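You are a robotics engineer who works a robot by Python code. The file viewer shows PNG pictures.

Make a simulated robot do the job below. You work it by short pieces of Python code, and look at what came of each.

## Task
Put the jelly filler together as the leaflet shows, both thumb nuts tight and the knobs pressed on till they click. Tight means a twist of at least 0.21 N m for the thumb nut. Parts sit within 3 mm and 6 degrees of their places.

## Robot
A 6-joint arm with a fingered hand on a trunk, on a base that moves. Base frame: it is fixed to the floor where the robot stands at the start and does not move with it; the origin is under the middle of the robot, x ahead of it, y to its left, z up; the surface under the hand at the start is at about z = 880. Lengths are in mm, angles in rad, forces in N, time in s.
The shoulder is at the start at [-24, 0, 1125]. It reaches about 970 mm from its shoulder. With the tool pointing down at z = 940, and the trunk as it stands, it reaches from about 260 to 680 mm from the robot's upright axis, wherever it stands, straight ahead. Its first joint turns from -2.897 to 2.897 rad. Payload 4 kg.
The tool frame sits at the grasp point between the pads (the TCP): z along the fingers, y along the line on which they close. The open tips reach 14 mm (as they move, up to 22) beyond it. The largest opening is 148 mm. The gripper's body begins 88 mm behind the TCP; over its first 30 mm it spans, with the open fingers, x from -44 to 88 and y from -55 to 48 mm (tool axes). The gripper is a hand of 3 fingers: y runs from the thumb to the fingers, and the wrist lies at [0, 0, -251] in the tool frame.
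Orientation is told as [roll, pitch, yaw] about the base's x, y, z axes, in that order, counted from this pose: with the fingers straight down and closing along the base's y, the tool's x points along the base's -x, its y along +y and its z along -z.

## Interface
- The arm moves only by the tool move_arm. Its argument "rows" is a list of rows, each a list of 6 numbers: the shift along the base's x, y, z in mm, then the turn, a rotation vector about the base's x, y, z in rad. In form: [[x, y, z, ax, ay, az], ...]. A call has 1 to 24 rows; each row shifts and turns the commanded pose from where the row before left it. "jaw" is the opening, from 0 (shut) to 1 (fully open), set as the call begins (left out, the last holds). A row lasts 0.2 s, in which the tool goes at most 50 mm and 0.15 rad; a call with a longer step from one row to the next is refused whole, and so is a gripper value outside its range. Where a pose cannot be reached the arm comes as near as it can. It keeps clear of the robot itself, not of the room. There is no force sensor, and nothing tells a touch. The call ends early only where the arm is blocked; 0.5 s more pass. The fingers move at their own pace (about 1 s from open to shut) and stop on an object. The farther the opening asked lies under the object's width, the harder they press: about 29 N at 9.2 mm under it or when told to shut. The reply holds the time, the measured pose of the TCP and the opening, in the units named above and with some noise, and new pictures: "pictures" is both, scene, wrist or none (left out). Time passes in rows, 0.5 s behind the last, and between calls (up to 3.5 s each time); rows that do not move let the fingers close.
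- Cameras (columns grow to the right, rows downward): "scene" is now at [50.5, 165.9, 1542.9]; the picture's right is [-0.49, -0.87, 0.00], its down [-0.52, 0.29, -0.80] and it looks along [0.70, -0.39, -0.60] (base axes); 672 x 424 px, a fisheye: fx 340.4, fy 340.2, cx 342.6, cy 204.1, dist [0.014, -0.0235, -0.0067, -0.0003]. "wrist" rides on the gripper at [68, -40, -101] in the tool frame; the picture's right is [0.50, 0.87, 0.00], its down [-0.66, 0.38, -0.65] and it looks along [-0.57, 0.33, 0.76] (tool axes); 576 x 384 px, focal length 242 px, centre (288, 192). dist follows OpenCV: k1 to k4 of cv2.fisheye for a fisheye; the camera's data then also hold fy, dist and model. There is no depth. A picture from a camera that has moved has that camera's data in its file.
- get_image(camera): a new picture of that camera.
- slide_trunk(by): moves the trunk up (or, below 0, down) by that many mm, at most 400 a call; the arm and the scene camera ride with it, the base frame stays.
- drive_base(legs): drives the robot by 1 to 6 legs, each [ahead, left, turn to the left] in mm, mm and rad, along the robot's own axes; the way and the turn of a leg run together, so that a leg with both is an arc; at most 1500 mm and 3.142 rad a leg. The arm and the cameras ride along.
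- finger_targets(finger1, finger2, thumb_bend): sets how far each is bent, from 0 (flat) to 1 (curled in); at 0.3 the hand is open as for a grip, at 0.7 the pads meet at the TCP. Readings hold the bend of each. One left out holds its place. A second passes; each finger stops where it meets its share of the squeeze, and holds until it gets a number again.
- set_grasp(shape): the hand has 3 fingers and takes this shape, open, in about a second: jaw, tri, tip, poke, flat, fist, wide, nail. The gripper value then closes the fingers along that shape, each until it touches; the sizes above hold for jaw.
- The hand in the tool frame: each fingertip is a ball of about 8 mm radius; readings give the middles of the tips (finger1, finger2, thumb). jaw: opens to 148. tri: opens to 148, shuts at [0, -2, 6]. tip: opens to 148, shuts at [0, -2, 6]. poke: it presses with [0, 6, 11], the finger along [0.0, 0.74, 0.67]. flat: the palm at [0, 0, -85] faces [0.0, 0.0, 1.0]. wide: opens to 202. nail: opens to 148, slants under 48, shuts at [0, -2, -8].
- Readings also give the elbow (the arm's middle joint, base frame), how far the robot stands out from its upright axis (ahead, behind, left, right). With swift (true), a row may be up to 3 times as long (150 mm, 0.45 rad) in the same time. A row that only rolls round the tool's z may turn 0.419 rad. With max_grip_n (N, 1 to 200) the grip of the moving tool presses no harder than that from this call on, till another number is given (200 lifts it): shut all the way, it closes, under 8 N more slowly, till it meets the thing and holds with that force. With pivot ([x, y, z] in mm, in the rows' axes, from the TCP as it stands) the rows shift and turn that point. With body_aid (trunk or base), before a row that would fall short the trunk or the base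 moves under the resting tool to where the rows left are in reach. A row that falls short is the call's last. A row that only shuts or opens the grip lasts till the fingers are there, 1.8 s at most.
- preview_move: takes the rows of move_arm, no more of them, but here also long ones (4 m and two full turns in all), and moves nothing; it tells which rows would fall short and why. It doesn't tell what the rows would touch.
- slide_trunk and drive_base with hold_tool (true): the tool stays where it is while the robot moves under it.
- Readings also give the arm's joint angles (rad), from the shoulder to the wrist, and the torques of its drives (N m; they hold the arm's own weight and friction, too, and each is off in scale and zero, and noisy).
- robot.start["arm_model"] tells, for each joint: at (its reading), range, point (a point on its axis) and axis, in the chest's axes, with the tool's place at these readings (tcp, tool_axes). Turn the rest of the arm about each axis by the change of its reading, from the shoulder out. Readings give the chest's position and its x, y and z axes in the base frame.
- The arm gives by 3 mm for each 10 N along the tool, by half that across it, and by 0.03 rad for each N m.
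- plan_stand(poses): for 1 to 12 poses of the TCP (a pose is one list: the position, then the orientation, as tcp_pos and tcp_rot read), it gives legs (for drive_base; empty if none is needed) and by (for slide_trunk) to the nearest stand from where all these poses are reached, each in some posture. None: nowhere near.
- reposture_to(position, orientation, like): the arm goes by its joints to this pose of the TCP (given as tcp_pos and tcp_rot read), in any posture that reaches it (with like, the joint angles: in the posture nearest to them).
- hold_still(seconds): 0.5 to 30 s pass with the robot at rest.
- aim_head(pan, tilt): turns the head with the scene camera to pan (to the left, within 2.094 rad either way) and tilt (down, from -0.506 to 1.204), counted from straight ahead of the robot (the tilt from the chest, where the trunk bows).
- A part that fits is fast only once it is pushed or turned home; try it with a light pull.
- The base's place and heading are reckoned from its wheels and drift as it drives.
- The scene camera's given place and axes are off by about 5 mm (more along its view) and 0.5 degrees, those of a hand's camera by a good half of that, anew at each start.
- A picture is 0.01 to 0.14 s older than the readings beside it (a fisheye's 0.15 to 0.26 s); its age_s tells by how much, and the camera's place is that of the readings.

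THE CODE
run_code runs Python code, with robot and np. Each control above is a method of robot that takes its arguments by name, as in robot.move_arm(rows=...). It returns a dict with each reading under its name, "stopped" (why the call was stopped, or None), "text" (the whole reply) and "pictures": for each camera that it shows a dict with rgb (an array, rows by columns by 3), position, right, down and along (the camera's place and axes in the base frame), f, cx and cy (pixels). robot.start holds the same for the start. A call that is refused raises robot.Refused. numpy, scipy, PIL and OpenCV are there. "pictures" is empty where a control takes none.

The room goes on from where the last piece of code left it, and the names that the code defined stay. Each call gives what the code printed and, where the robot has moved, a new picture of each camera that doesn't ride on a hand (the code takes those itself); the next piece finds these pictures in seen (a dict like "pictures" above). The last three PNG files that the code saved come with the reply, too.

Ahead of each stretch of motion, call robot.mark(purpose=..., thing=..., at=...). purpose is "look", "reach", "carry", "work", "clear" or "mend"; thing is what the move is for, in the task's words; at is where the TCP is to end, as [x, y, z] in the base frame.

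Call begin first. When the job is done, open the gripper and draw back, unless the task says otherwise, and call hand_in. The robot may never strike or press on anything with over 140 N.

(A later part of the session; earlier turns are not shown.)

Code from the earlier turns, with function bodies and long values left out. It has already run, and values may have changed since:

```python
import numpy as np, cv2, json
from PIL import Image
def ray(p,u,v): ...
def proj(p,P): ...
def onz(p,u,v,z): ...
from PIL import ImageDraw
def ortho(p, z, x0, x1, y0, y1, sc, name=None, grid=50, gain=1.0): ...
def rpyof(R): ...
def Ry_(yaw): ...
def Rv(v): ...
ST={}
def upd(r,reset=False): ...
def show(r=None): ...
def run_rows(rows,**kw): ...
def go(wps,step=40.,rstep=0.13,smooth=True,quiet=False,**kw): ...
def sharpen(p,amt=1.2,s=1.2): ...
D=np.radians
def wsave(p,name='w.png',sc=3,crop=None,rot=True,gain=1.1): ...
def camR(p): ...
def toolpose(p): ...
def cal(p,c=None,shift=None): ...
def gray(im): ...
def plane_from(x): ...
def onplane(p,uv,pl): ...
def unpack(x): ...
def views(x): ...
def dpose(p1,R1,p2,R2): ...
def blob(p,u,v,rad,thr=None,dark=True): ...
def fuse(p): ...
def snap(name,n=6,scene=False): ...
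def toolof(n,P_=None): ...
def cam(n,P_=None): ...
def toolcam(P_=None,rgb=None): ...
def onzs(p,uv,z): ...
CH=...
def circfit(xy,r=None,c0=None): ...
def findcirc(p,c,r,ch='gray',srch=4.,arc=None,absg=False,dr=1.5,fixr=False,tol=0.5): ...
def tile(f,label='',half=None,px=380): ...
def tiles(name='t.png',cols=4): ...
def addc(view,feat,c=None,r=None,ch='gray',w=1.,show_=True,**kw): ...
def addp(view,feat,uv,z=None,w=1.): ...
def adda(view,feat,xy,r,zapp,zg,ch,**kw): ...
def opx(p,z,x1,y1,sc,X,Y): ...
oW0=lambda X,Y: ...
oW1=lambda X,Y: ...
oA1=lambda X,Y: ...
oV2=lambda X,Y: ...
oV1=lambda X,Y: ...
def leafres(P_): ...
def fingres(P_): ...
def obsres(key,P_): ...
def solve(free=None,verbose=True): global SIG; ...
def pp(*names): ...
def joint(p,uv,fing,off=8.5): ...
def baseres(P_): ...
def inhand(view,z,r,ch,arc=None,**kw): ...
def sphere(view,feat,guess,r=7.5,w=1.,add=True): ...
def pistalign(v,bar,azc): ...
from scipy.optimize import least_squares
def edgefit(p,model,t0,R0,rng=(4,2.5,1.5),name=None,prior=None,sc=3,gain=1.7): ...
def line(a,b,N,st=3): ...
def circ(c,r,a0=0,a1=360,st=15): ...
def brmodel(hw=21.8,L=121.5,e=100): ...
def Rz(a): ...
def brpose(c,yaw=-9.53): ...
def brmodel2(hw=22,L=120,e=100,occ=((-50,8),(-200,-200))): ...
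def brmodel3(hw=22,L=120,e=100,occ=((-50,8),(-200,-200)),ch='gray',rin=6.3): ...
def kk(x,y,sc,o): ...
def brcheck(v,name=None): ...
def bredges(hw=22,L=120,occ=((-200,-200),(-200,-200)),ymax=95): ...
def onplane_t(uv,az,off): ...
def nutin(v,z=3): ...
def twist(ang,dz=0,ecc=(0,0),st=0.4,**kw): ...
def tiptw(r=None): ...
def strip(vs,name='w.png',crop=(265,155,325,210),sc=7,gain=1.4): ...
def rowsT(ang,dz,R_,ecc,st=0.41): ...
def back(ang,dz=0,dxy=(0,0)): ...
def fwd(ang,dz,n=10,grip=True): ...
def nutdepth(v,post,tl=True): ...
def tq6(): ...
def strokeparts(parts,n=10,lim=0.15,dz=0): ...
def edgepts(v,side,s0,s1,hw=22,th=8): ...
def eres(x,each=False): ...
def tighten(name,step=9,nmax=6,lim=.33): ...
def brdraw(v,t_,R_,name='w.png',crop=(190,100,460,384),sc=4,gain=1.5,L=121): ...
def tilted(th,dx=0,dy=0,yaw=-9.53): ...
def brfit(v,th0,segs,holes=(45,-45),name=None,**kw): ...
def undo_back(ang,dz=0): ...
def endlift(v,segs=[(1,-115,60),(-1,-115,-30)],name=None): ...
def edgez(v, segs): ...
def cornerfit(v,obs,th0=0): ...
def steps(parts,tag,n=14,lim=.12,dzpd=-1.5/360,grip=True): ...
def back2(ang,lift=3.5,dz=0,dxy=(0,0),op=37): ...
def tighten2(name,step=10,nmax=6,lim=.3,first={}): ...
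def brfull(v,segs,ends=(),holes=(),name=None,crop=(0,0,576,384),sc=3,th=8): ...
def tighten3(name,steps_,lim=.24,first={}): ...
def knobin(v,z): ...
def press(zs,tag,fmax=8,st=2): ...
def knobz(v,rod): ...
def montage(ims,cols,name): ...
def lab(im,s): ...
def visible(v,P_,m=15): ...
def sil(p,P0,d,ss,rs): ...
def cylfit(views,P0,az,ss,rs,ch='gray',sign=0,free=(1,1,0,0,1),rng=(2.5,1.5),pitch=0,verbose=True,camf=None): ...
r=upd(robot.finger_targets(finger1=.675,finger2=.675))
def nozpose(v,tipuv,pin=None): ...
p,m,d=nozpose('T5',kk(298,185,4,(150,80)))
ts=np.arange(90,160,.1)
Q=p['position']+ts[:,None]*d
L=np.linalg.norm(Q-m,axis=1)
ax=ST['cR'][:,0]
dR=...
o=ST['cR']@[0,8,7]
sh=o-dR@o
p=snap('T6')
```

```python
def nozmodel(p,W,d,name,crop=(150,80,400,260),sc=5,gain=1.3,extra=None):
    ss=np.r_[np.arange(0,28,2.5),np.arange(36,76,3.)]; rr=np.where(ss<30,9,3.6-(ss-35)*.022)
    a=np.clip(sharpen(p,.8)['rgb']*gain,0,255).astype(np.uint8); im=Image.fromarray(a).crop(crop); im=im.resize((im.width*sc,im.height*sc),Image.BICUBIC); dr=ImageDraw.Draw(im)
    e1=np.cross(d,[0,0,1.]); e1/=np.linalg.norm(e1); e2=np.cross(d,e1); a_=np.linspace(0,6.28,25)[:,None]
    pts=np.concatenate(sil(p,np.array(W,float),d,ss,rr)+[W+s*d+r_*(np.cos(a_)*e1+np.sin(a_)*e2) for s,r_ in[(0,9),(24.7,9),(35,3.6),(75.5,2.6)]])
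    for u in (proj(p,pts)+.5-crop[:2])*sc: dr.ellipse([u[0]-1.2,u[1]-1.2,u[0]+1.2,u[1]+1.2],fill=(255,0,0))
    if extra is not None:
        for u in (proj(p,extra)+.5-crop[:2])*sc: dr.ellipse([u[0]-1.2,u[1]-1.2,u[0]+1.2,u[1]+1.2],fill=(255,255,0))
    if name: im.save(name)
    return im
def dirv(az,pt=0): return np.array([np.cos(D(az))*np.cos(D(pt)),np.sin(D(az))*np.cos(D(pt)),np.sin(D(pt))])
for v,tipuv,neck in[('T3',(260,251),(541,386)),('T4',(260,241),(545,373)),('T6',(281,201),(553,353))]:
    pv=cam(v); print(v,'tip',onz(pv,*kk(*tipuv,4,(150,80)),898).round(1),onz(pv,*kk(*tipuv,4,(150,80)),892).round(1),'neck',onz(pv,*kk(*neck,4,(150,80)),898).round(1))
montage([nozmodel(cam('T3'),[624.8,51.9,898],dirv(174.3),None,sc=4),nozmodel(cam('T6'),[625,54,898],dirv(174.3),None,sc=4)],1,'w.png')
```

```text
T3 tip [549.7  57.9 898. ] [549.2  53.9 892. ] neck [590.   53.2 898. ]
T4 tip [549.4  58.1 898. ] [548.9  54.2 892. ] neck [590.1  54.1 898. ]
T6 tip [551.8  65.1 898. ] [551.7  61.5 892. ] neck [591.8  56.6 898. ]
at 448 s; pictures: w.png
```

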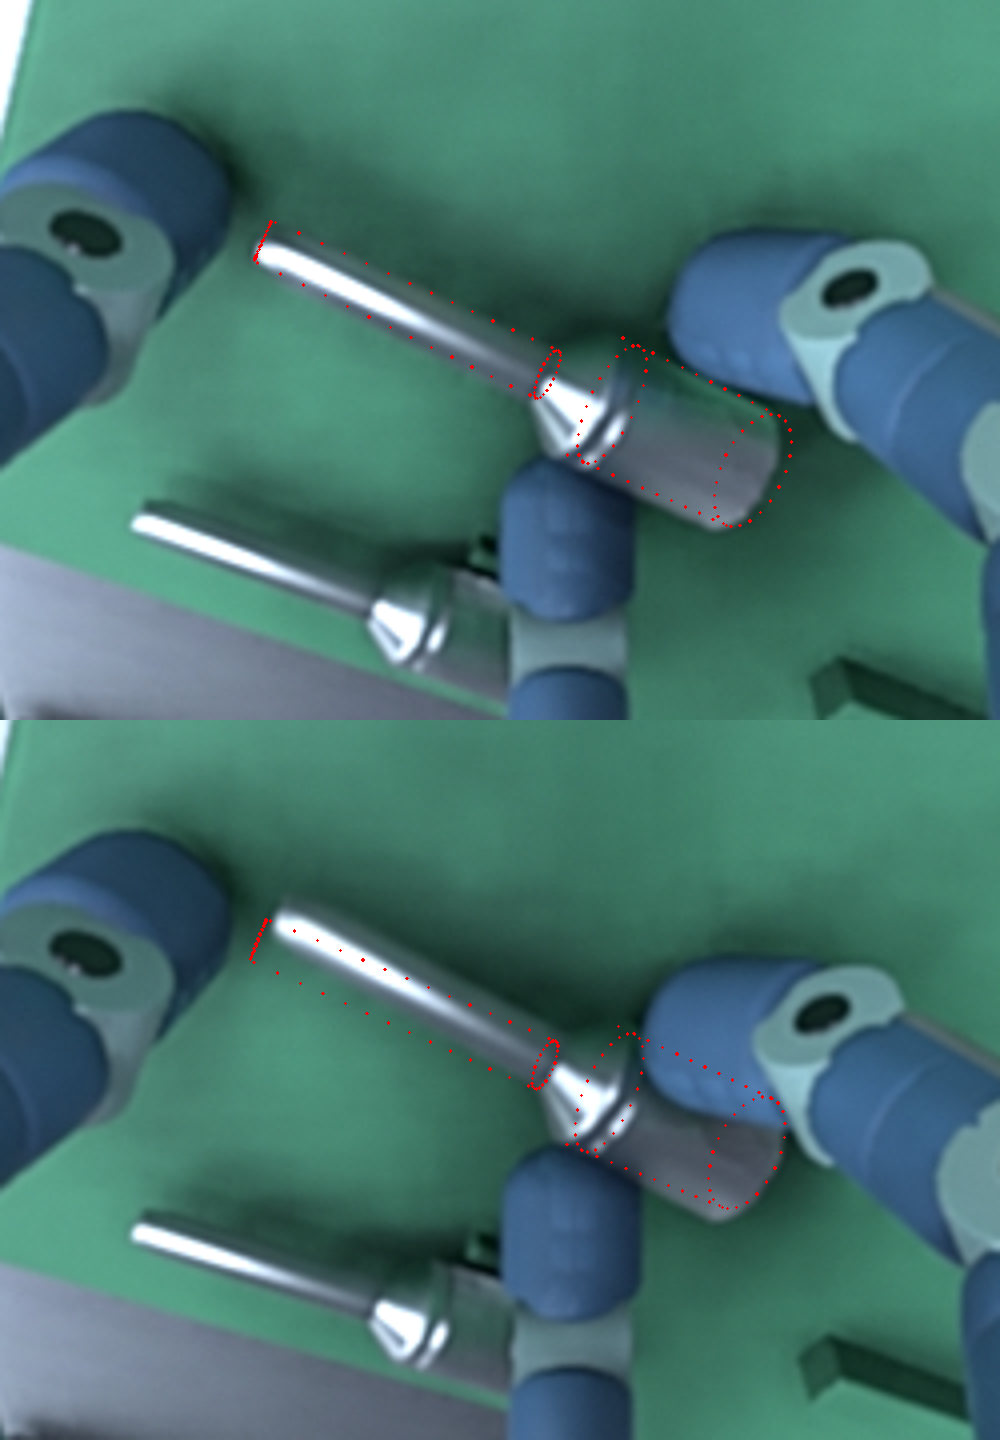

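```python
run_rows([[0,0,1.5,0,0,0]],max_grip_n=200)
r=upd(robot.finger_targets(finger1=.57,finger2=.57)); print(r['bend'])
go([(ST['cp']+[0,0,26],None,13)],smooth=False,quiet=True)
robot.mark(purpose='reach',thing='nozzle',at=[569,61,905])
go([([569,63,936],Ry_(D(-6.4)))],rstep=.148,jaw=28/148)
p=snap('T7'); wsave(p,'w.png',4,crop=(150,80,400,260),gain=1.3); ortho(p,898,535,640,-25,80,7,'o.png',grid=10,gain=1.1); print(p['position'])
```

```text
[0.56, 0.56, 0.45]
t 453.0 stop None pos [570.5, 65.3, 937.7] rot [0.002, -0.001, -0.108] w 27.0 | cmd [569.0, 63.0, 936.0] [0.0, -0.0, -0.112]
   q [0.469, 0.347, 0.0, 2.037, 0.105, 0.642, -2.011] tq [0.73, -14.48, -0.08, -5.88, -0.02, -0.03, -0.06] tips [[18.9, 11.0, 6.2], [-18.6, 11.7, 5.8], [-0.8, -21.5, 6.1]]
[ 496.4   30.  1034.2]
at 453 s; pictures: scene, w.png, o.png
```

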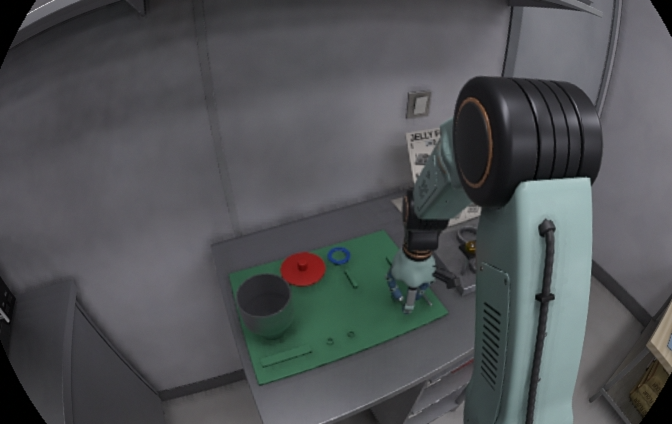

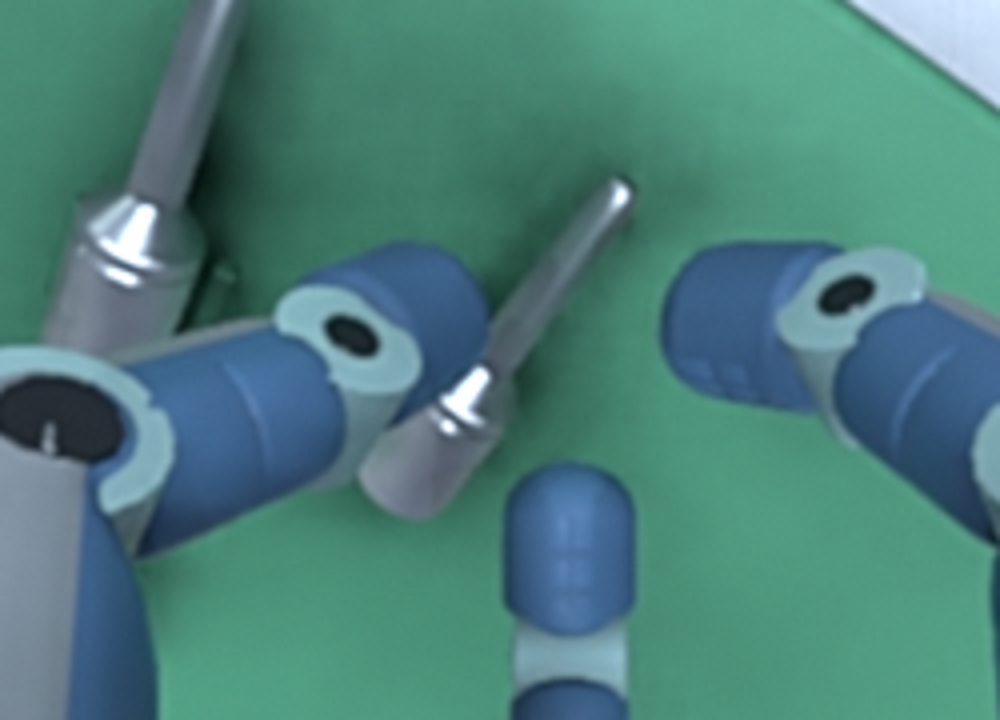

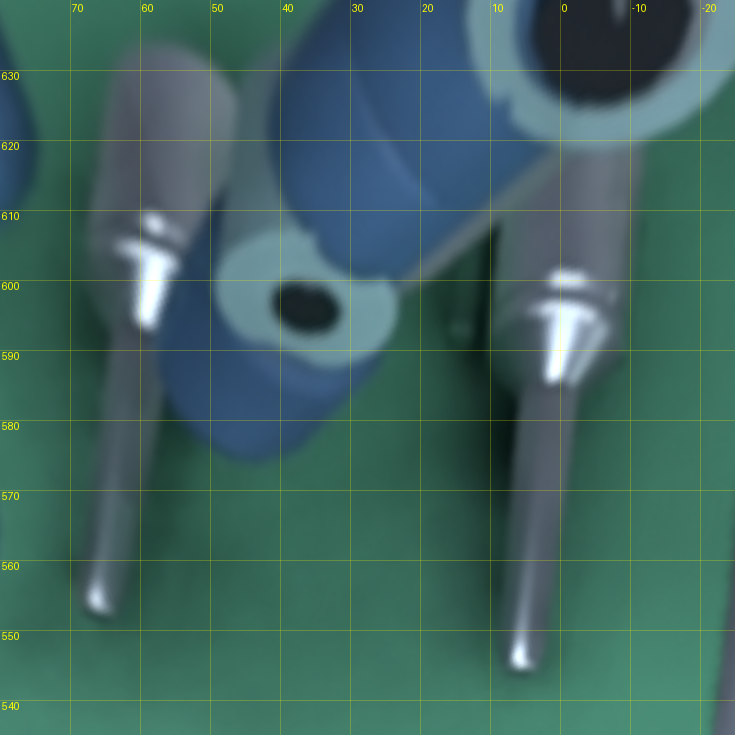

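```python
print(p['T']); tgt=np.array([571.2,67.6]); c=ST['cp'][:2]+tgt-p['T'][:2]
go([(np.r_[c,916],Ry_(D(-8.2)),11),(np.r_[c,903.2],None,4.5)],smooth=False,max_grip_n=10)
p=snap('T8'); print(p['T']); wsave(p,'w.png',4,crop=(150,80,400,260),gain=1.3); ortho(p,898,535,640,20,100,7,'o.png',grid=10,gain=1.1)
```

```text
[570.4  65.3 937.1]
t 454.3 stop None pos [571.2, 66.0, 904.3] rot [0.0, -0.002, -0.142] w 26.9 | cmd [569.8, 65.3, 903.2] [0.0, 0.0, -0.143]
   q [0.461, 0.414, 0.0, 2.049, 0.115, 0.562, -1.983] tq [0.81, -14.77, -0.18, -4.78, -0.02, -0.07, -0.11] tips [[18.9, 11.0, 6.2], [-18.6, 11.7, 5.8], [-0.8, -21.5, 6.1]]
[570.7  66.4 905.1]
at 454 s; pictures: scene, w.png, o.png
```

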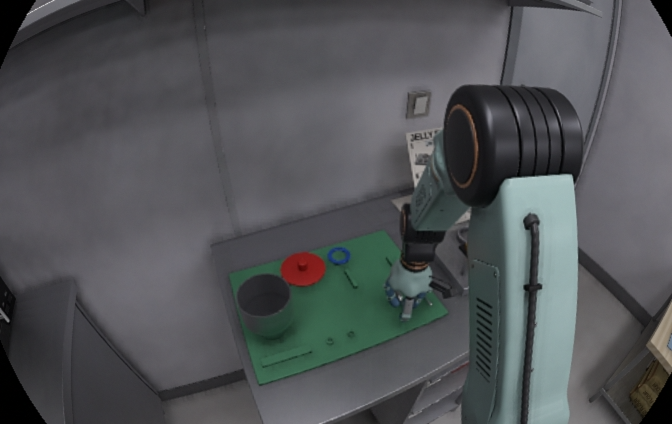

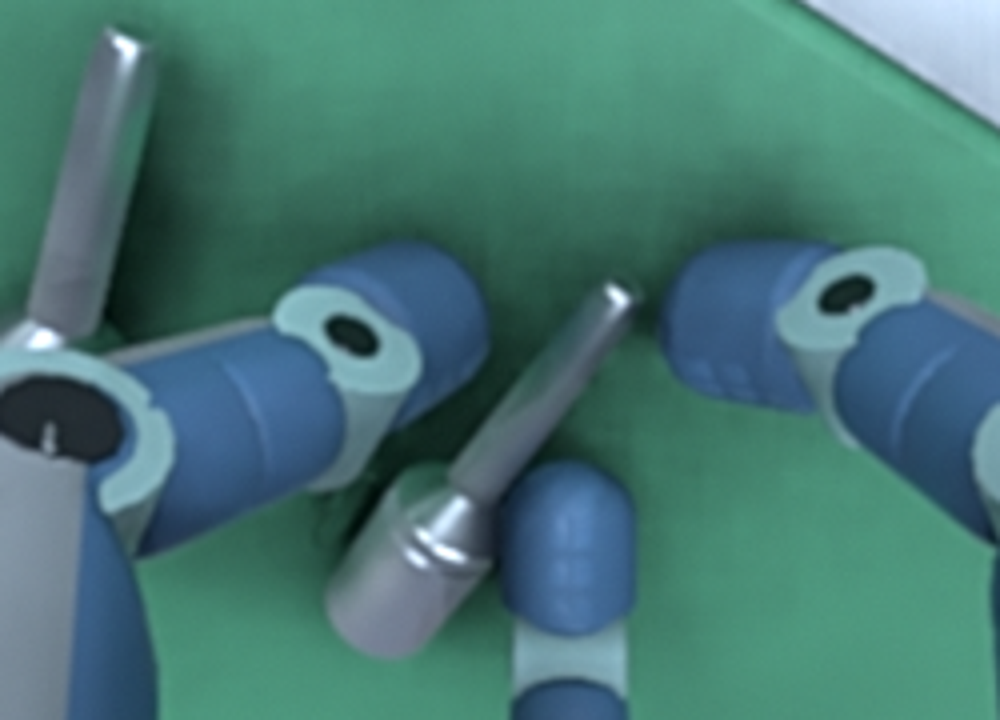

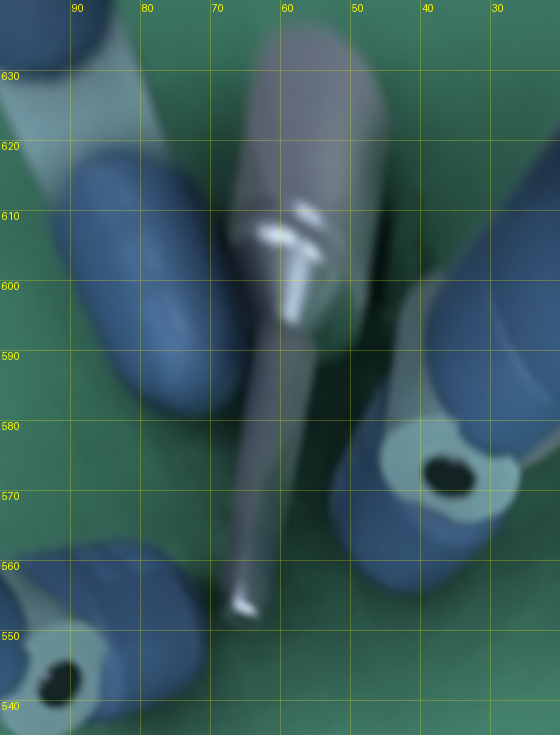

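```python
r=upd(robot.finger_targets(finger1=.685,finger2=.685,thumb_bend=.695)); show(); print(r['bend'])
p=snap('T9')
robot.mark(purpose='carry',thing='nozzle onto the right spigot',at=[440,-265,905])
run_rows([[0.]*6,[0,0,1.5,0,0,0],[0,0,3,0,0,0],[0,0,6,0,0,0],[0,0,9,0,0,0]]); show(); print(ST['r']['bend'])
p=snap('T10'); strip(['T8','T9','T10'],crop=(215,135,335,255),sc=4,gain=1.3)
```

```text
t 455.6 stop None pos [570.7, 65.7, 906.8] rot [-0.001, -0.004, -0.142] w 8.1 | cmd [569.8, 65.3, 903.2] [0.0, 0.0, -0.143]
   q [0.461, 0.41, 0.0, 2.051, 0.112, 0.562, -1.977] tq [-0.24, -12.73, -0.19, -4.34, 0.22, -0.08, -0.12] tips [[10.6, 8.1, 6.9], [-10.7, 8.0, 6.8], [0.3, -10.7, 7.5]]
[0.66, 0.66, 0.7]
t 457.1 stop None pos [570.1, 66.9, 925.5] rot [0.0, -0.002, -0.142] w 6.4 | cmd [569.8, 65.3, 922.7] [0.0, 0.0, -0.143]
   q [0.463, 0.374, 0.0, 2.042, 0.108, 0.609, -1.976] tq [0.62, -13.85, 0.28, -5.98, -0.1, -0.06, -0.12] tips [[10.3, 7.9, 7.3], [-10.2, 8.0, 5.2], [0.6, -11.1, 8.2]]
[0.67, 0.68, 0.69]
at 457 s; pictures: scene, w.png
```

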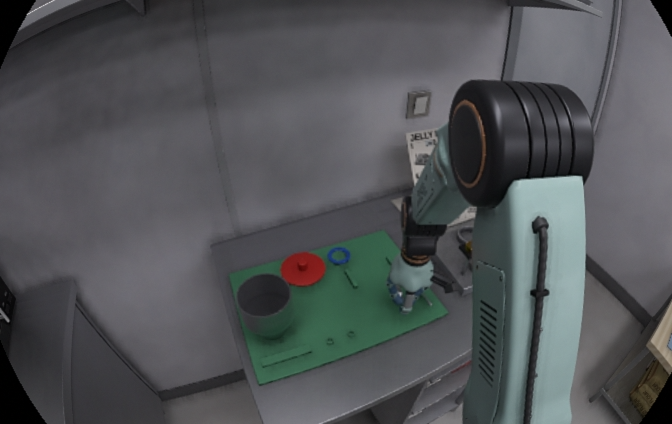

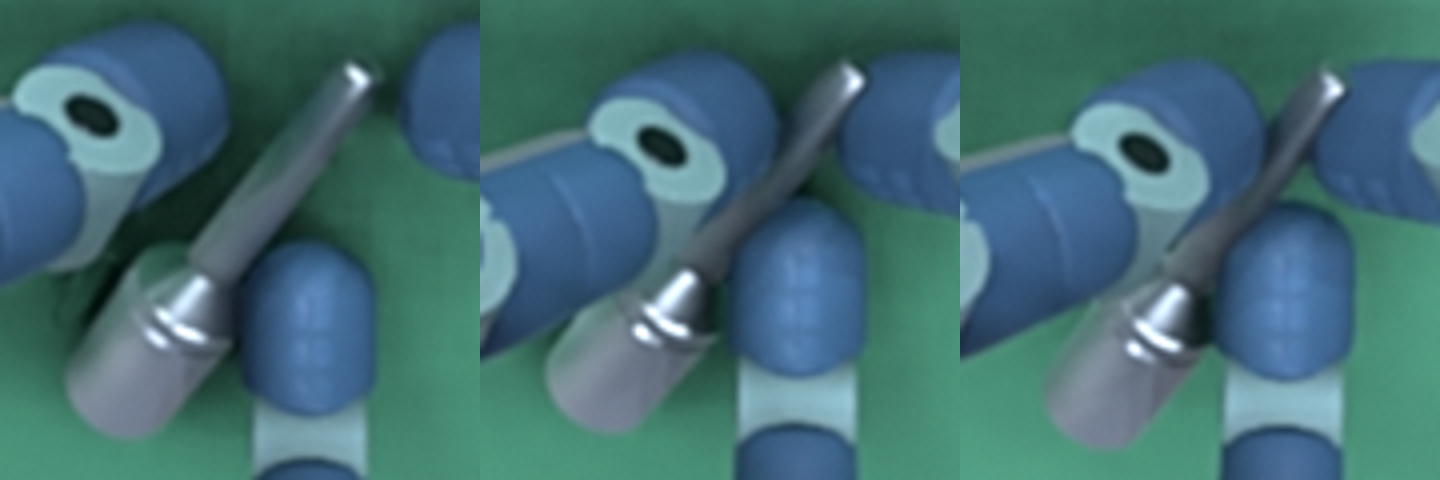

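```python
def nozpts(p,W,d,body=(3,24),tube=(64,74),sides=(0,1),tsides=(0,1)):
    out=[]
    for (a,b),sd,rf in((body,sides,lambda s:9+0*s),(tube,tsides,lambda s:3.6-(s-35)*.022)):
        ss=np.arange(a,b,1.5); S=sil(p,W,d,ss,rf(ss))
        for j in sd: out.append((S[j],S[j]+.1*d,W+np.outer(ss,d)))
    up=p['position']-W; up-=d*(up@d); up/=np.linalg.norm(up); e1=np.cross(d,up)
    a=D(np.arange(-70,71,10.))[:,None]; c=lambda a:W+.6*d+8.8*(np.cos(a)*up+np.sin(a)*e1)
    out.append((c(a),c(a+.01),np.tile(W+8*d,(len(a),1))))
    return [np.concatenate(x) for x in zip(*out)]
def nozfit(p,W0,az0,pt0,sig,ch='gr',sign=1,rng=(3,2,1.3),**kw):
    """sig: priors on (axial, lateral, z, az, pitch)"""
    W0=np.array(W0,float); d0=dirv(az0); l0=np.cross([0,0,1.],d0); x=np.zeros(5)
    geo=lambda x:(W0+x[0]*d0+x[1]*l0+[0,0,x[2]],dirv(az0+x[3],pt0+x[4]))
    img=CH[ch](np.asarray(p['rgb'],np.float32)).astype(np.float32); sm=lambda q:cv2.remap(img,q[...,0].astype(np.float32),q[...,1].astype(np.float32),cv2.INTER_CUBIC,borderMode=cv2.BORDER_REPLICATE)
    for w in rng:
        A,B,C=nozpts(p,*geo(x),**kw); uv=proj(p,A); tv=proj(p,B)-uv; n=np.stack([tv[:,1],-tv[:,0]],1); n/=np.linalg.norm(n,axis=1)[:,None]; n*=np.sign(((uv-proj(p,C))*n).sum(1))[:,None]
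        s=np.arange(-w,w+.01,.1)[:,None,None]; g=sm(uv+(s-.7)*n)-sm(uv+(s+.7)*n); g=abs(g) if sign==0 else g*sign; i=g.argmax(0); ok=(i>0)&(i<len(s)-1)&(g.max(0)>3); U=uv+s[i,0]*n
        f=lambda x:np.r_[(((proj(p,nozpts(p,*geo(x),**kw)[0])-U)*n).sum(1))[ok]/1.0,x/np.array(sig)]
        s_=least_squares(f,x,loss='soft_l1',f_scale=.5); x=s_.x
    W,d=geo(x); print(p.get('name'),'W',W.round(2).tolist(),'az',round(az0+x[3],2),'pt',round(pt0+x[4],2),'rms',np.std(s_.fun[:-5]).round(2),ok.sum(),'| tool',(p['R'].T@(W-p['T'])).round(2).tolist(),(p['R'].T@d).round(3).tolist())
    return W,d
ims=[]
W8,d8=nozfit(cam('T8'),[626,54.5,898],171.9,0,[3,3,.05,3,.05]); ims.append(nozmodel(cam('T8'),W8,d8,None,crop=(215,135,335,255),sc=4))
W9,d9=nozfit(cam('T9'),W8+[0,0,0],171,0,[3,3,.05,4,.3],tsides=(0,1)); ims.append(nozmodel(cam('T9'),W9,d9,None,crop=(215,135,335,255),sc=4))
p9=cam('T9'); p=cam('T10'); Wg=p['T']+p['R']@(p9['R'].T@(W9-p9['T']))
W10,d10=nozfit(p,Wg+[0.4,2.5,1],173.5,0,[.3,3,3,4,3]); ims.append(nozmodel(p,W10,d10,None,crop=(215,135,335,255),sc=4))
montage(ims,3,'w.png')
```

```text
T8 W [625.67, 54.35, 898.0] az 171.04 pt 0.0 rms 0.49 36 | tool [-56.11, -4.12, 7.21] [1.0, 0.015, -0.002]
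T9 W [627.25, 54.03, 898.0] az 170.36 pt 0.02 rms 0.61 36 | tool [-57.55, -3.94, 9.4] [1.0, 0.026, -0.004]
T10 W [626.86, 57.76, 917.6] az 172.99 pt 1.3 rms 0.47 43 | tool [-57.5, -1.01, 7.71] [1.0, -0.019, -0.024]
at 457 s; pictures: w.png
```

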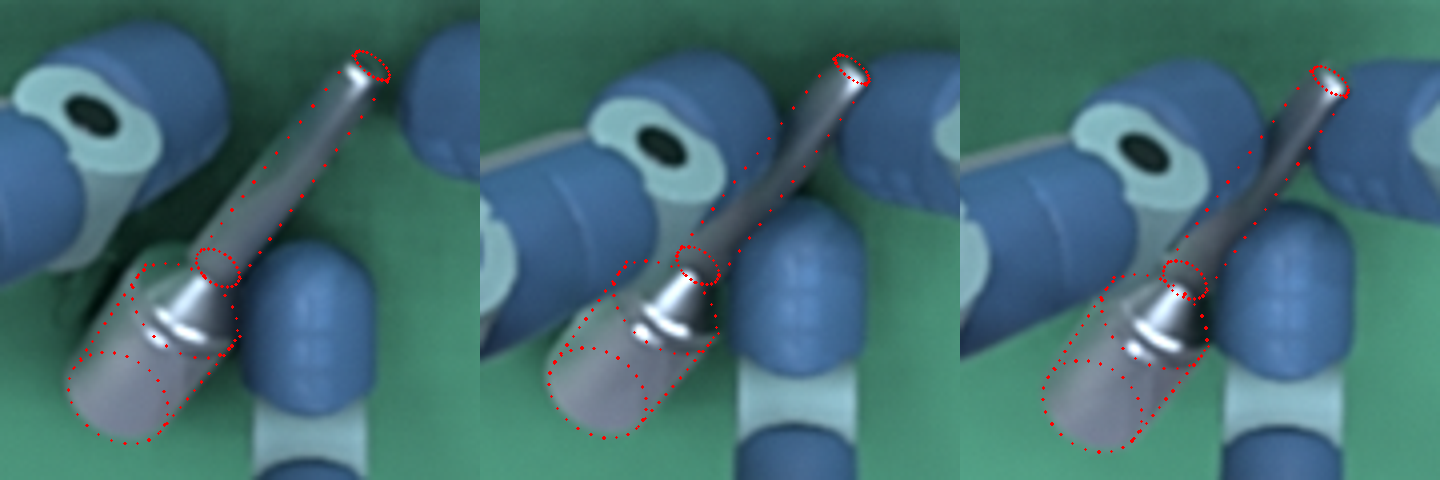

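```python
NW=np.array([-56.9,-1.2,7.2]); ND=np.array([1,-.019,-.015]); ND/=np.linalg.norm(ND)
SD=dirv(170.47); SPR0=np.array([495.23,-277.4,897.95]); SPL0=np.array([518.2,-144.08,898.05])
def nozR():
    R0=Ry_(D(-9.53)); d=R0@ND; ax=np.cross(d,SD); return Rv(ax)@R0
Rn=nozR(); print(rpyof(Rn))
def nozT(root,gap): return root+gap*SD-Rn@NW
T_=nozT(SPR0,25+9); print(T_)
go([([525,35,950],Rn),([450,-80,950],None),(T_+[0,14,22],None),(T_+[-.5,-.5,-1],None,12)])
p=snap('T11'); print(p['T'])
def spig(root): 
    e1=np.cross(SD,[0,0,1.]); a_=np.linspace(0,6.28,19)[:,None]
    return np.concatenate(sil(p,root,SD,np.arange(0,24,2.),5.5*np.ones(12))+[root+25*SD+4*(np.cos(a_)*e1+np.sin(a_)*[0,0,1.])])
nozmodel(p,p['T']+p['R']@NW,p['R']@ND,'w.png',crop=(190,135,335,295),sc=6,gain=1.0,extra=spig(SPR0))
```

```text
[ 0.  -0.  -0.2]
[ 405.9 -260.1  904.3]
t 460.3 stop None pos [405.4, -258.5, 906.5] rot [0.002, -0.017, -0.186] w 6.8 | cmd [405.4, -260.6, 903.3] [0.0, -0.015, -0.185]
   q [1.169, 0.717, 0.0, 1.566, 0.192, 0.808, -2.681] tq [2.54, -19.44, -0.3, -6.01, -0.17, -0.22, -0.01] tips [[9.8, 7.4, 5.3], [-11.6, 5.9, 6.9], [0.1, -12.3, 6.8]]
[ 406.  -259.5  906.1]
at 460 s; pictures: scene, w.png
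```

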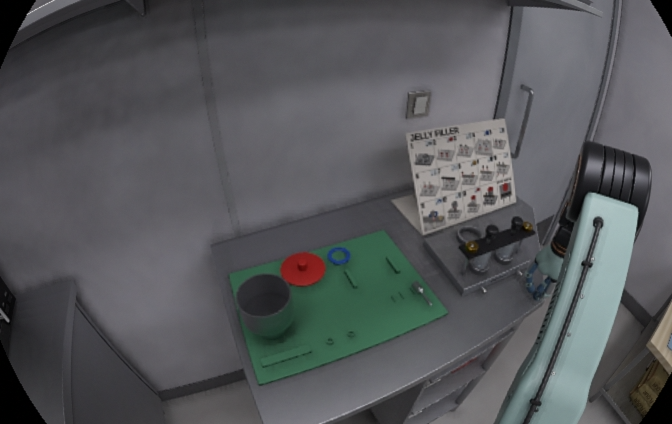

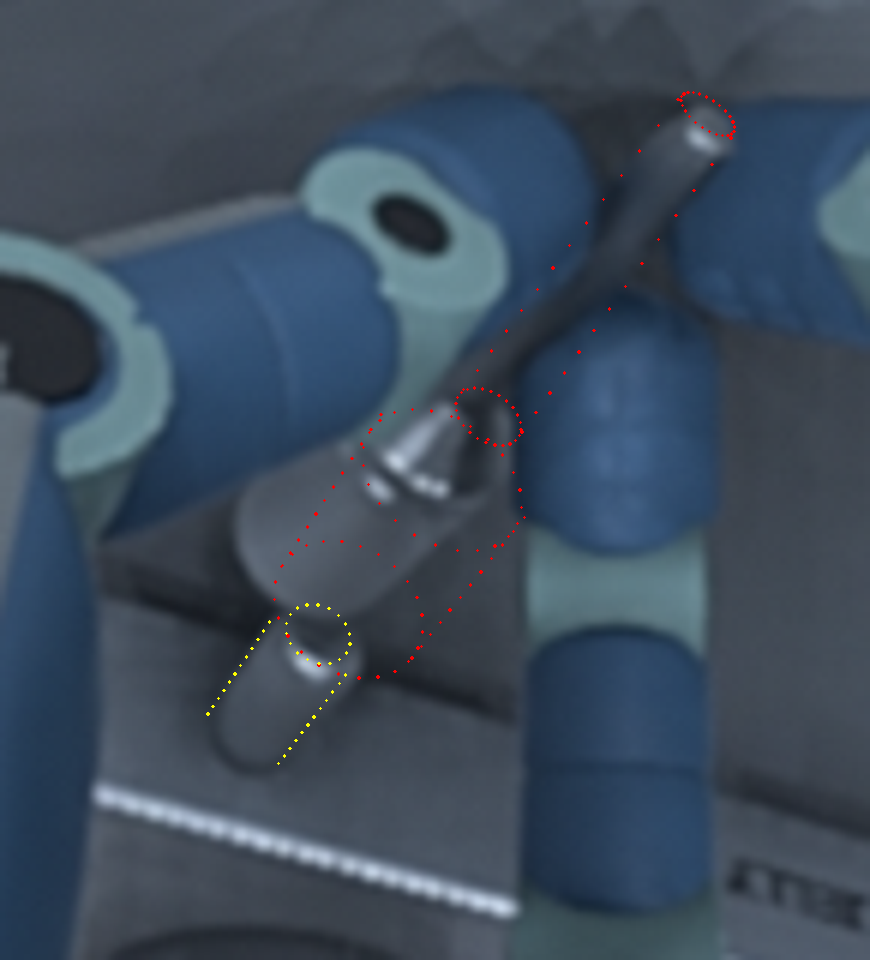

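```python
print(ST['r']['bend'])
def uv2tool(v,uv,x):
    t_=toolcam(); d=ray(t_,*uv); return t_['position']+d*(x-t_['position'][0])/d[0]
tcm=toolcam(); u0=proj(tcm,NW); print(u0)
Wg=uv2tool('T11',u0+[-6.3,-10.0],-56.5); print(Wg)
tipt=np.array([17.5,-2,6]); dg=p['R']@(tipt-Wg); dg/=np.linalg.norm(dg)
W,d=nozfit(p,p['T']+p['R']@Wg,np.degrees(np.arctan2(dg[1],dg[0])),np.degrees(np.arcsin(dg[2])),[.4,3,3,4,4],ch='gray',sign=0,body=(2,20),tsides=(0,))
nozmodel(p,W,d,'w.png',crop=(190,135,335,295),sc=6,gain=1.7,extra=spig(SPR0))
cylfit(['T11'],SPR0,170.47,np.arange(2,20,1.5),5.6,sign=0,free=(1,0,0,0,0),verbose=2)
```

```text
[0.68, 0.67, 0.68]
[247.9 235.8]
[-56.5  -7.   13.2]
T11 W [460.45, -276.79, 894.55] az 166.27 pt 4.61 rms 0.47 38 | tool [-56.46, -6.92, 12.53] [0.994, 0.054, -0.097]
P [495.28, -277.09, 897.95] az 170.47 pitch 0.0 dr 0.0 rms 0.72 22 [('T11', 1.3), ('T11', 0.2)]
at 460 s; pictures: w.png
```

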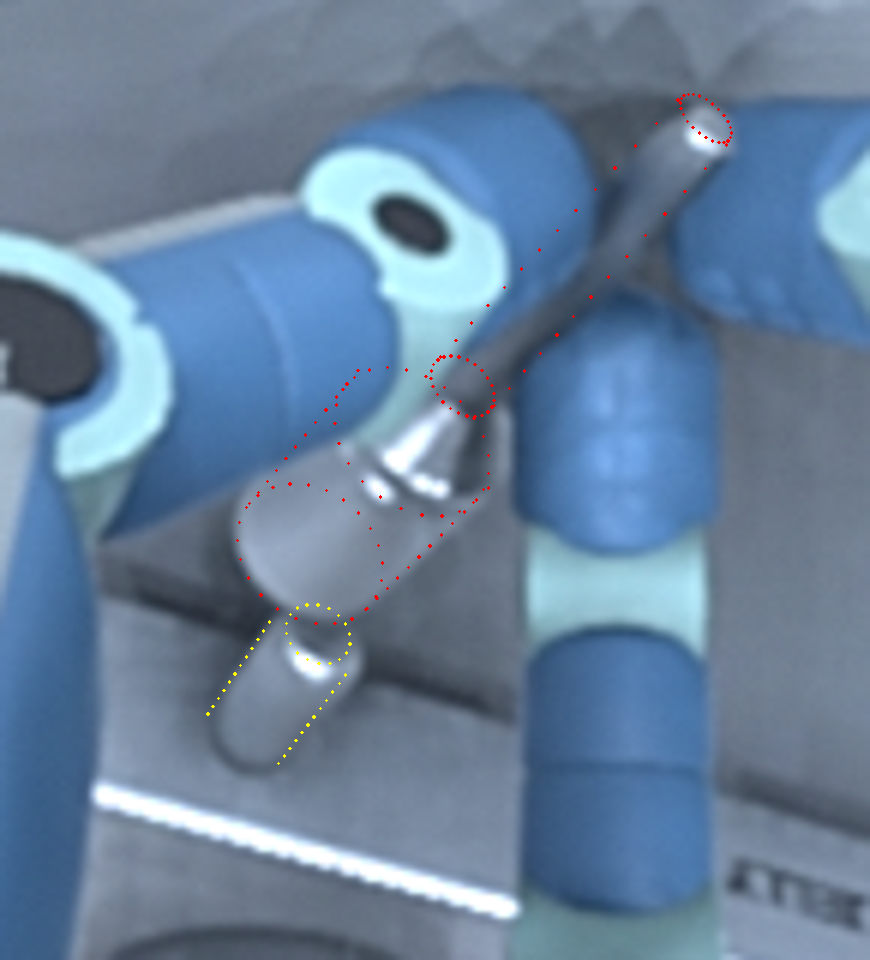

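```python
def alignmove(p,W,d,root,gap,frac=1.):
    ax=np.cross(d,SD)*frac; dR=Rv(ax); Tn=root+gap*SD+dR@(p['T']-W); return ST['cp']+Tn-p['T'],dR@ST['cR']
c,Rn=alignmove(p,W,d,SPR0+[0.2,0.5,0],25+5); print(c-ST['cp'])
NW=p['R'].T@(W-p['T']); ND=p['R'].T@d
go([(c+[-3,0.5,.5],Rn,2),(c,None,2)],rstep=.04,smooth=False)
def nozlook(v,root,**kw):
    global NW,ND
    p=snap(v); d=p['R']@ND
    W,d=nozfit(p,p['T']+p['R']@NW,np.degrees(np.arctan2(d[1],d[0])),np.degrees(np.arcsin(d[2])),[.3,3,3,4,4],ch='gray',sign=0,body=(2,20),tsides=(0,),rng=kw.get('rng',(4,2.5,1.3)))
    nozmodel(p,W,d,'w.png',crop=(190,135,335,295),sc=6,gain=1.7,extra=spig(root))
    o=W-root; print('gap to root',(o@SD).round(2),'left',(o@np.cross(SD,[0,0,1.])).round(2),'up',o[2].round(2)); return p,W,d
p,W,d=nozlook('T12',SPR0)
```

```text
[ 3.5  0.9 -1.2]
t 461.5 stop None pos [409.6, -258.8, 904.2] rot [-0.003, -0.097, -0.112] w 6.8 | cmd [408.9, -259.7, 902.1] [-0.001, -0.095, -0.112]
   q [1.192, 0.703, 0.0, 1.607, 0.302, 0.757, -2.861] tq [2.28, -19.42, -0.25, -6.3, -0.04, -0.12, -0.05] tips [[9.8, 7.4, 5.3], [-11.6, 5.9, 6.9], [0.1, -12.3, 6.8]]
T12 W [465.85, -272.32, 898.35] az 170.67 pt 0.62 rms 0.48 37 | tool [-56.49, -7.0, 12.08] [0.993, 0.051, -0.107]
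gap to root 29.81 left 0.14 up 0.4
at 462 s; pictures: scene, w.png
```

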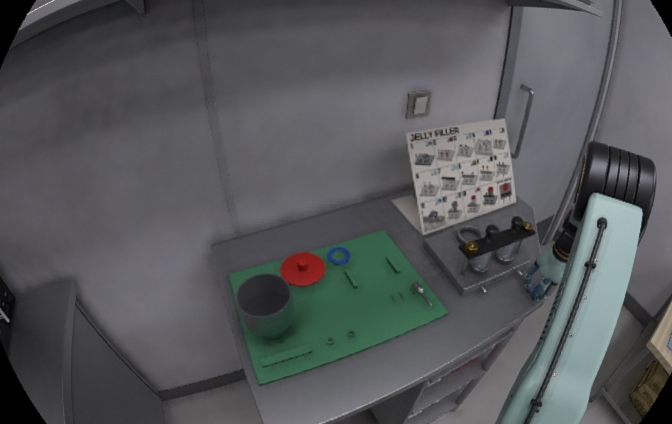

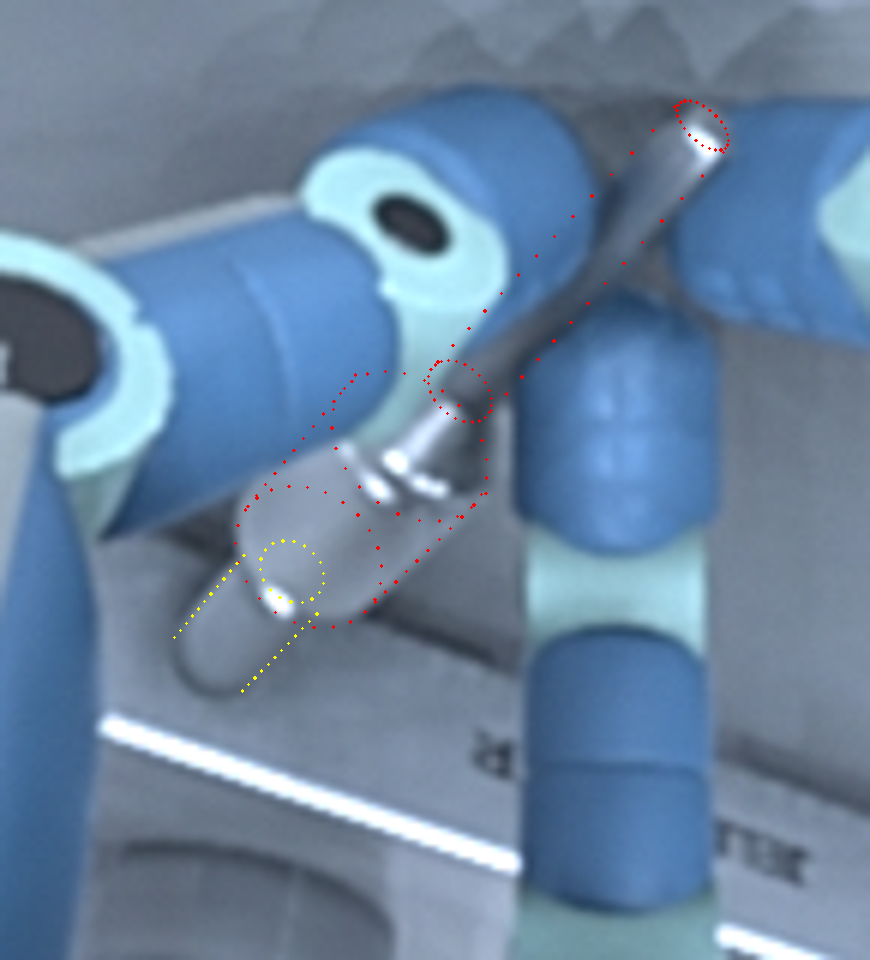

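```python
robot.mark(purpose='work',thing='nozzle onto the right spigot',at=[439,-264,905])
go([(ST['cp']-13*SD,None,2)],smooth=False)
p,W,d=nozlook('T13',SPR0)
```

```text
t 463.2 stop None pos [422.4, -262.1, 903.8] rot [-0.003, -0.095, -0.112] w 6.5 | cmd [421.8, -261.8, 902.1] [-0.001, -0.095, -0.112]
   q [1.173, 0.717, 0.0, 1.576, 0.295, 0.77, -2.834] tq [2.0, -19.93, -0.08, -6.17, 0.03, -0.23, -0.1] tips [[9.8, 7.4, 5.3], [-11.6, 5.9, 6.9], [0.1, -12.3, 6.8]]
T13 W [478.09, -274.5, 898.21] az 171.34 pt -0.05 rms 0.47 36 | tool [-56.58, -6.08, 11.55] [0.995, 0.039, -0.094]
gap to root 17.38 left 0.02 up 0.26
at 463 s; pictures: scene, w.png
```

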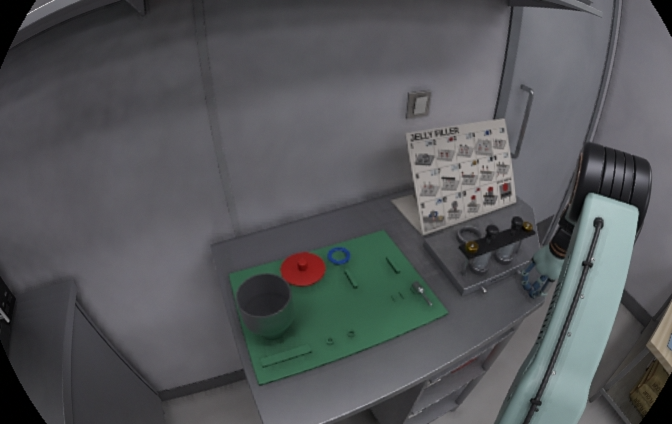

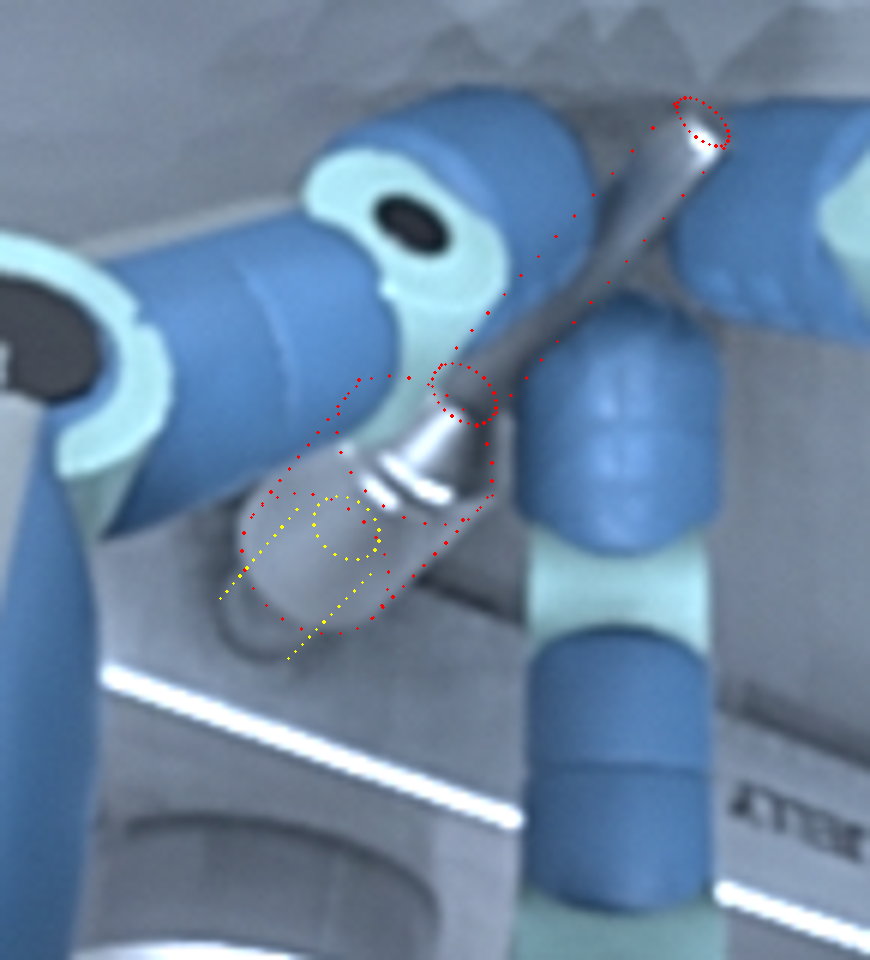

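```python
def push(ds,tag,root):
    for i,s in enumerate(ds):
        go([(ST['cp']-s*SD,None,2.5)],smooth=False,quiet=True); r=ST['r']; p=snap('%s_%d'%(tag,i),n=3); lag=(p['T']-ST['cp'])@SD
        print(i,'T',p['T'].round(1),'gap by kinematics',((p['T']+p['R']@NW-root)@SD).round(1),'lag',lag.round(1),'tq',r['joint torques'],r['fingertips'])
        if lag>3.2: break
    return i
i=push([12,3,3,2],'T14',SPR0)
p,W,d=nozlook('T15',SPR0)
```

```text
0 T [ 434.8 -262.4  904.7] gap by kinematics 4.4 lag -1.0 tq [2.49, -18.9, -0.23, -6.22, -0.01, -0.09, -0.02] [[9.8, 7.4, 5.3], [-11.6, 5.9, 6.9], [0.1, -12.3, 6.8]]
1 T [ 437.1 -264.1  904.4] gap by kinematics 1.9 lag -0.5 tq [2.66, -19.01, -0.01, -5.85, 0.03, -0.17, -0.03] [[8.9, 8.3, 6.7], [-11.6, 5.9, 6.9], [0.1, -12.3, 6.8]]
2 T [ 438.8 -264.1  904.4] gap by kinematics 0.2 lag 0.9 tq [-0.03, -19.86, -0.41, -7.4, 0.69, -0.23, -0.04] [[10.6, 8.1, 6.4], [-11.6, 5.9, 6.9], [0.1, -12.3, 6.8]]
3 T [ 440.7 -263.6  905.2] gap by kinematics -1.6 lag 1.0 tq [-0.6, -19.07, 0.06, -6.38, 0.83, -0.24, -0.06] [[10.6, 8.1, 6.4], [-10.0, 7.1, 5.4], [0.4, -12.0, 7.2]]
T15 W [496.8, -277.85, 900.68] az 170.8 pt 0.5 rms 0.47 29 | tool [-56.67, -7.78, 9.91] [0.994, 0.047, -0.103]
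gap to root -1.62 left -0.18 up 2.73
at 467 s; pictures: scene, w.png
```

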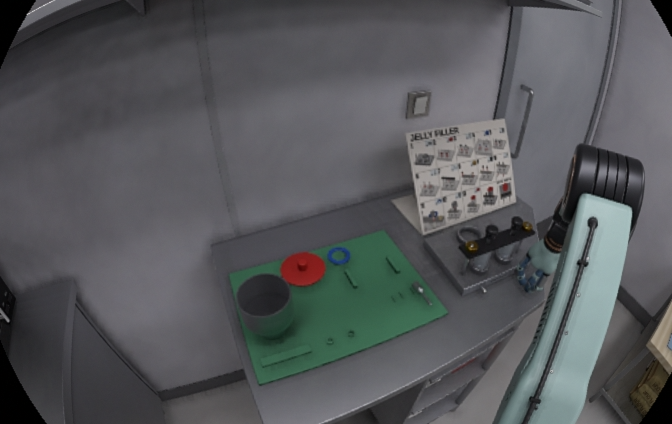

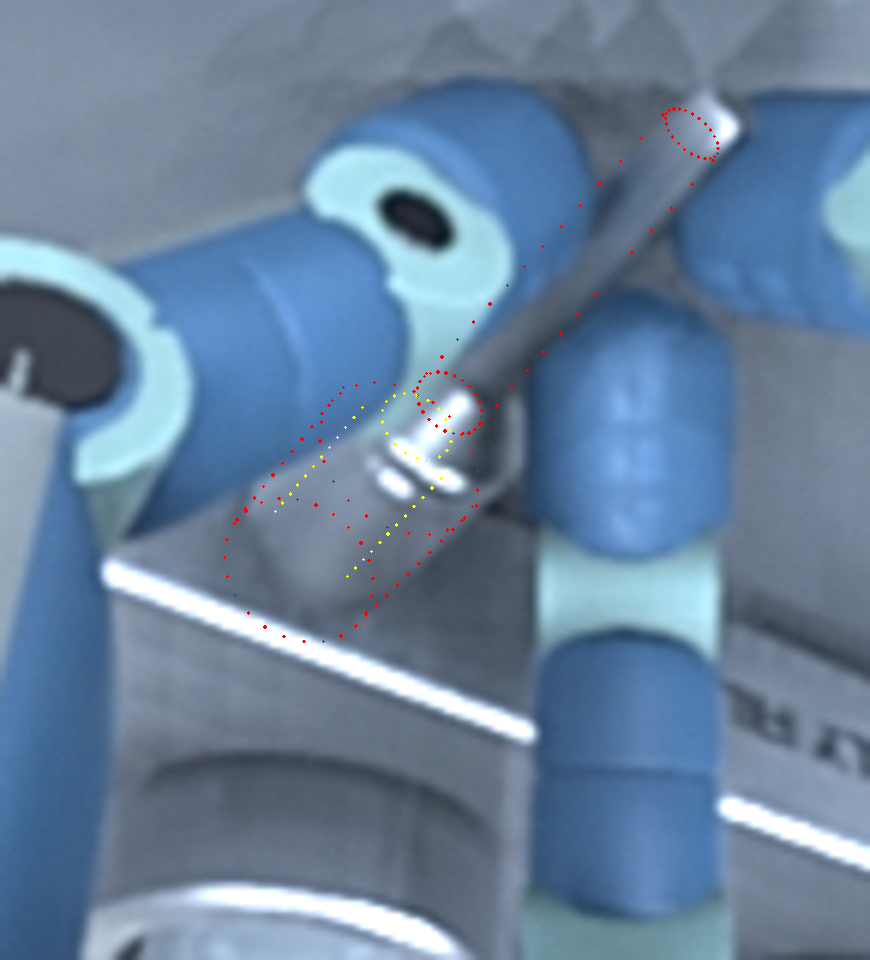

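```python
run_rows([[0.]*6],max_grip_n=22)
r=upd(robot.finger_targets(finger1=.70,finger2=.70,thumb_bend=.72)); show(); print(r['bend']); snap('T16')
i=push([1.5,1.5,1.5],'T17',SPR0)
def wstrip(vs,root,name='w.png',z=905,half=(-62,14),lat=18,sc=8):
    ims=[]
    for v in vs:
        p=cam(v); ss=np.arange(half[1],half[0],-1/sc); ll=np.arange(lat,-lat,-1/sc); L=np.cross(SD,[0,0,1.])
        P_=root+[0,0,z-root[2]]-ss[:,None,None]*SD+ll[None,:,None]*L; uv=proj(p,P_).astype(np.float32)
        im=Image.fromarray(np.clip(cv2.remap(np.asarray(p['rgb'],np.float32),uv[...,0],uv[...,1],cv2.INTER_CUBIC)*1.5,0,255).astype(np.uint8)); d=ImageDraw.Draw(im,'RGBA')
        for s in range(-60,11,10): d.line([(0,(half[1]-s)*sc),(im.width,(half[1]-s)*sc)],fill=(255,255,0,70))
        d.text((3,3),v); ims.append(im)
    montage(ims,len(ims),name)
wstrip(['T14_0','T14_3','T16','T17_%d'%i],SPR0)
```

```text
t 468.6 stop None pos [440.4, -264.9, 904.5] rot [-0.004, -0.093, -0.115] w 6.9 | cmd [441.5, -265.1, 902.1] [-0.001, -0.095, -0.112]
   q [1.143, 0.737, 0.0, 1.529, 0.283, 0.791, -2.787] tq [0.24, -19.29, -0.05, -6.06, 0.55, -0.08, -0.15] tips [[9.7, 7.8, 7.9], [-9.2, 7.5, 7.0], [-0.5, -11.1, 6.3]]
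[0.67, 0.68, 0.69]
0 T [ 441.4 -263.2  904.3] gap by kinematics -2.2 lag 1.9 tq [0.05, -20.05, -0.22, -7.79, 0.57, -0.49, -0.14] [[9.7, 4.2, 6.2], [-7.2, 2.3, 5.1], [0.1, -14.3, 8.9]]
1 T [ 441.9 -263.   904.5] gap by kinematics -2.7 lag 2.9 tq [-0.89, -20.53, -0.15, -8.5, 0.87, -0.85, -0.04] [[9.7, 4.2, 6.2], [-7.2, 2.3, 5.1], [0.1, -14.3, 8.9]]
2 T [ 444.5 -263.4  903.7] gap by kinematics -5.3 lag 1.8 tq [-1.33, -19.89, -0.54, -7.28, 0.94, -0.46, -0.12] [[9.8, 6.5, 7.4], [-7.2, 4.9, 6.1], [-0.7, -12.7, 7.5]]
at 470 s; pictures: scene, w.png
```

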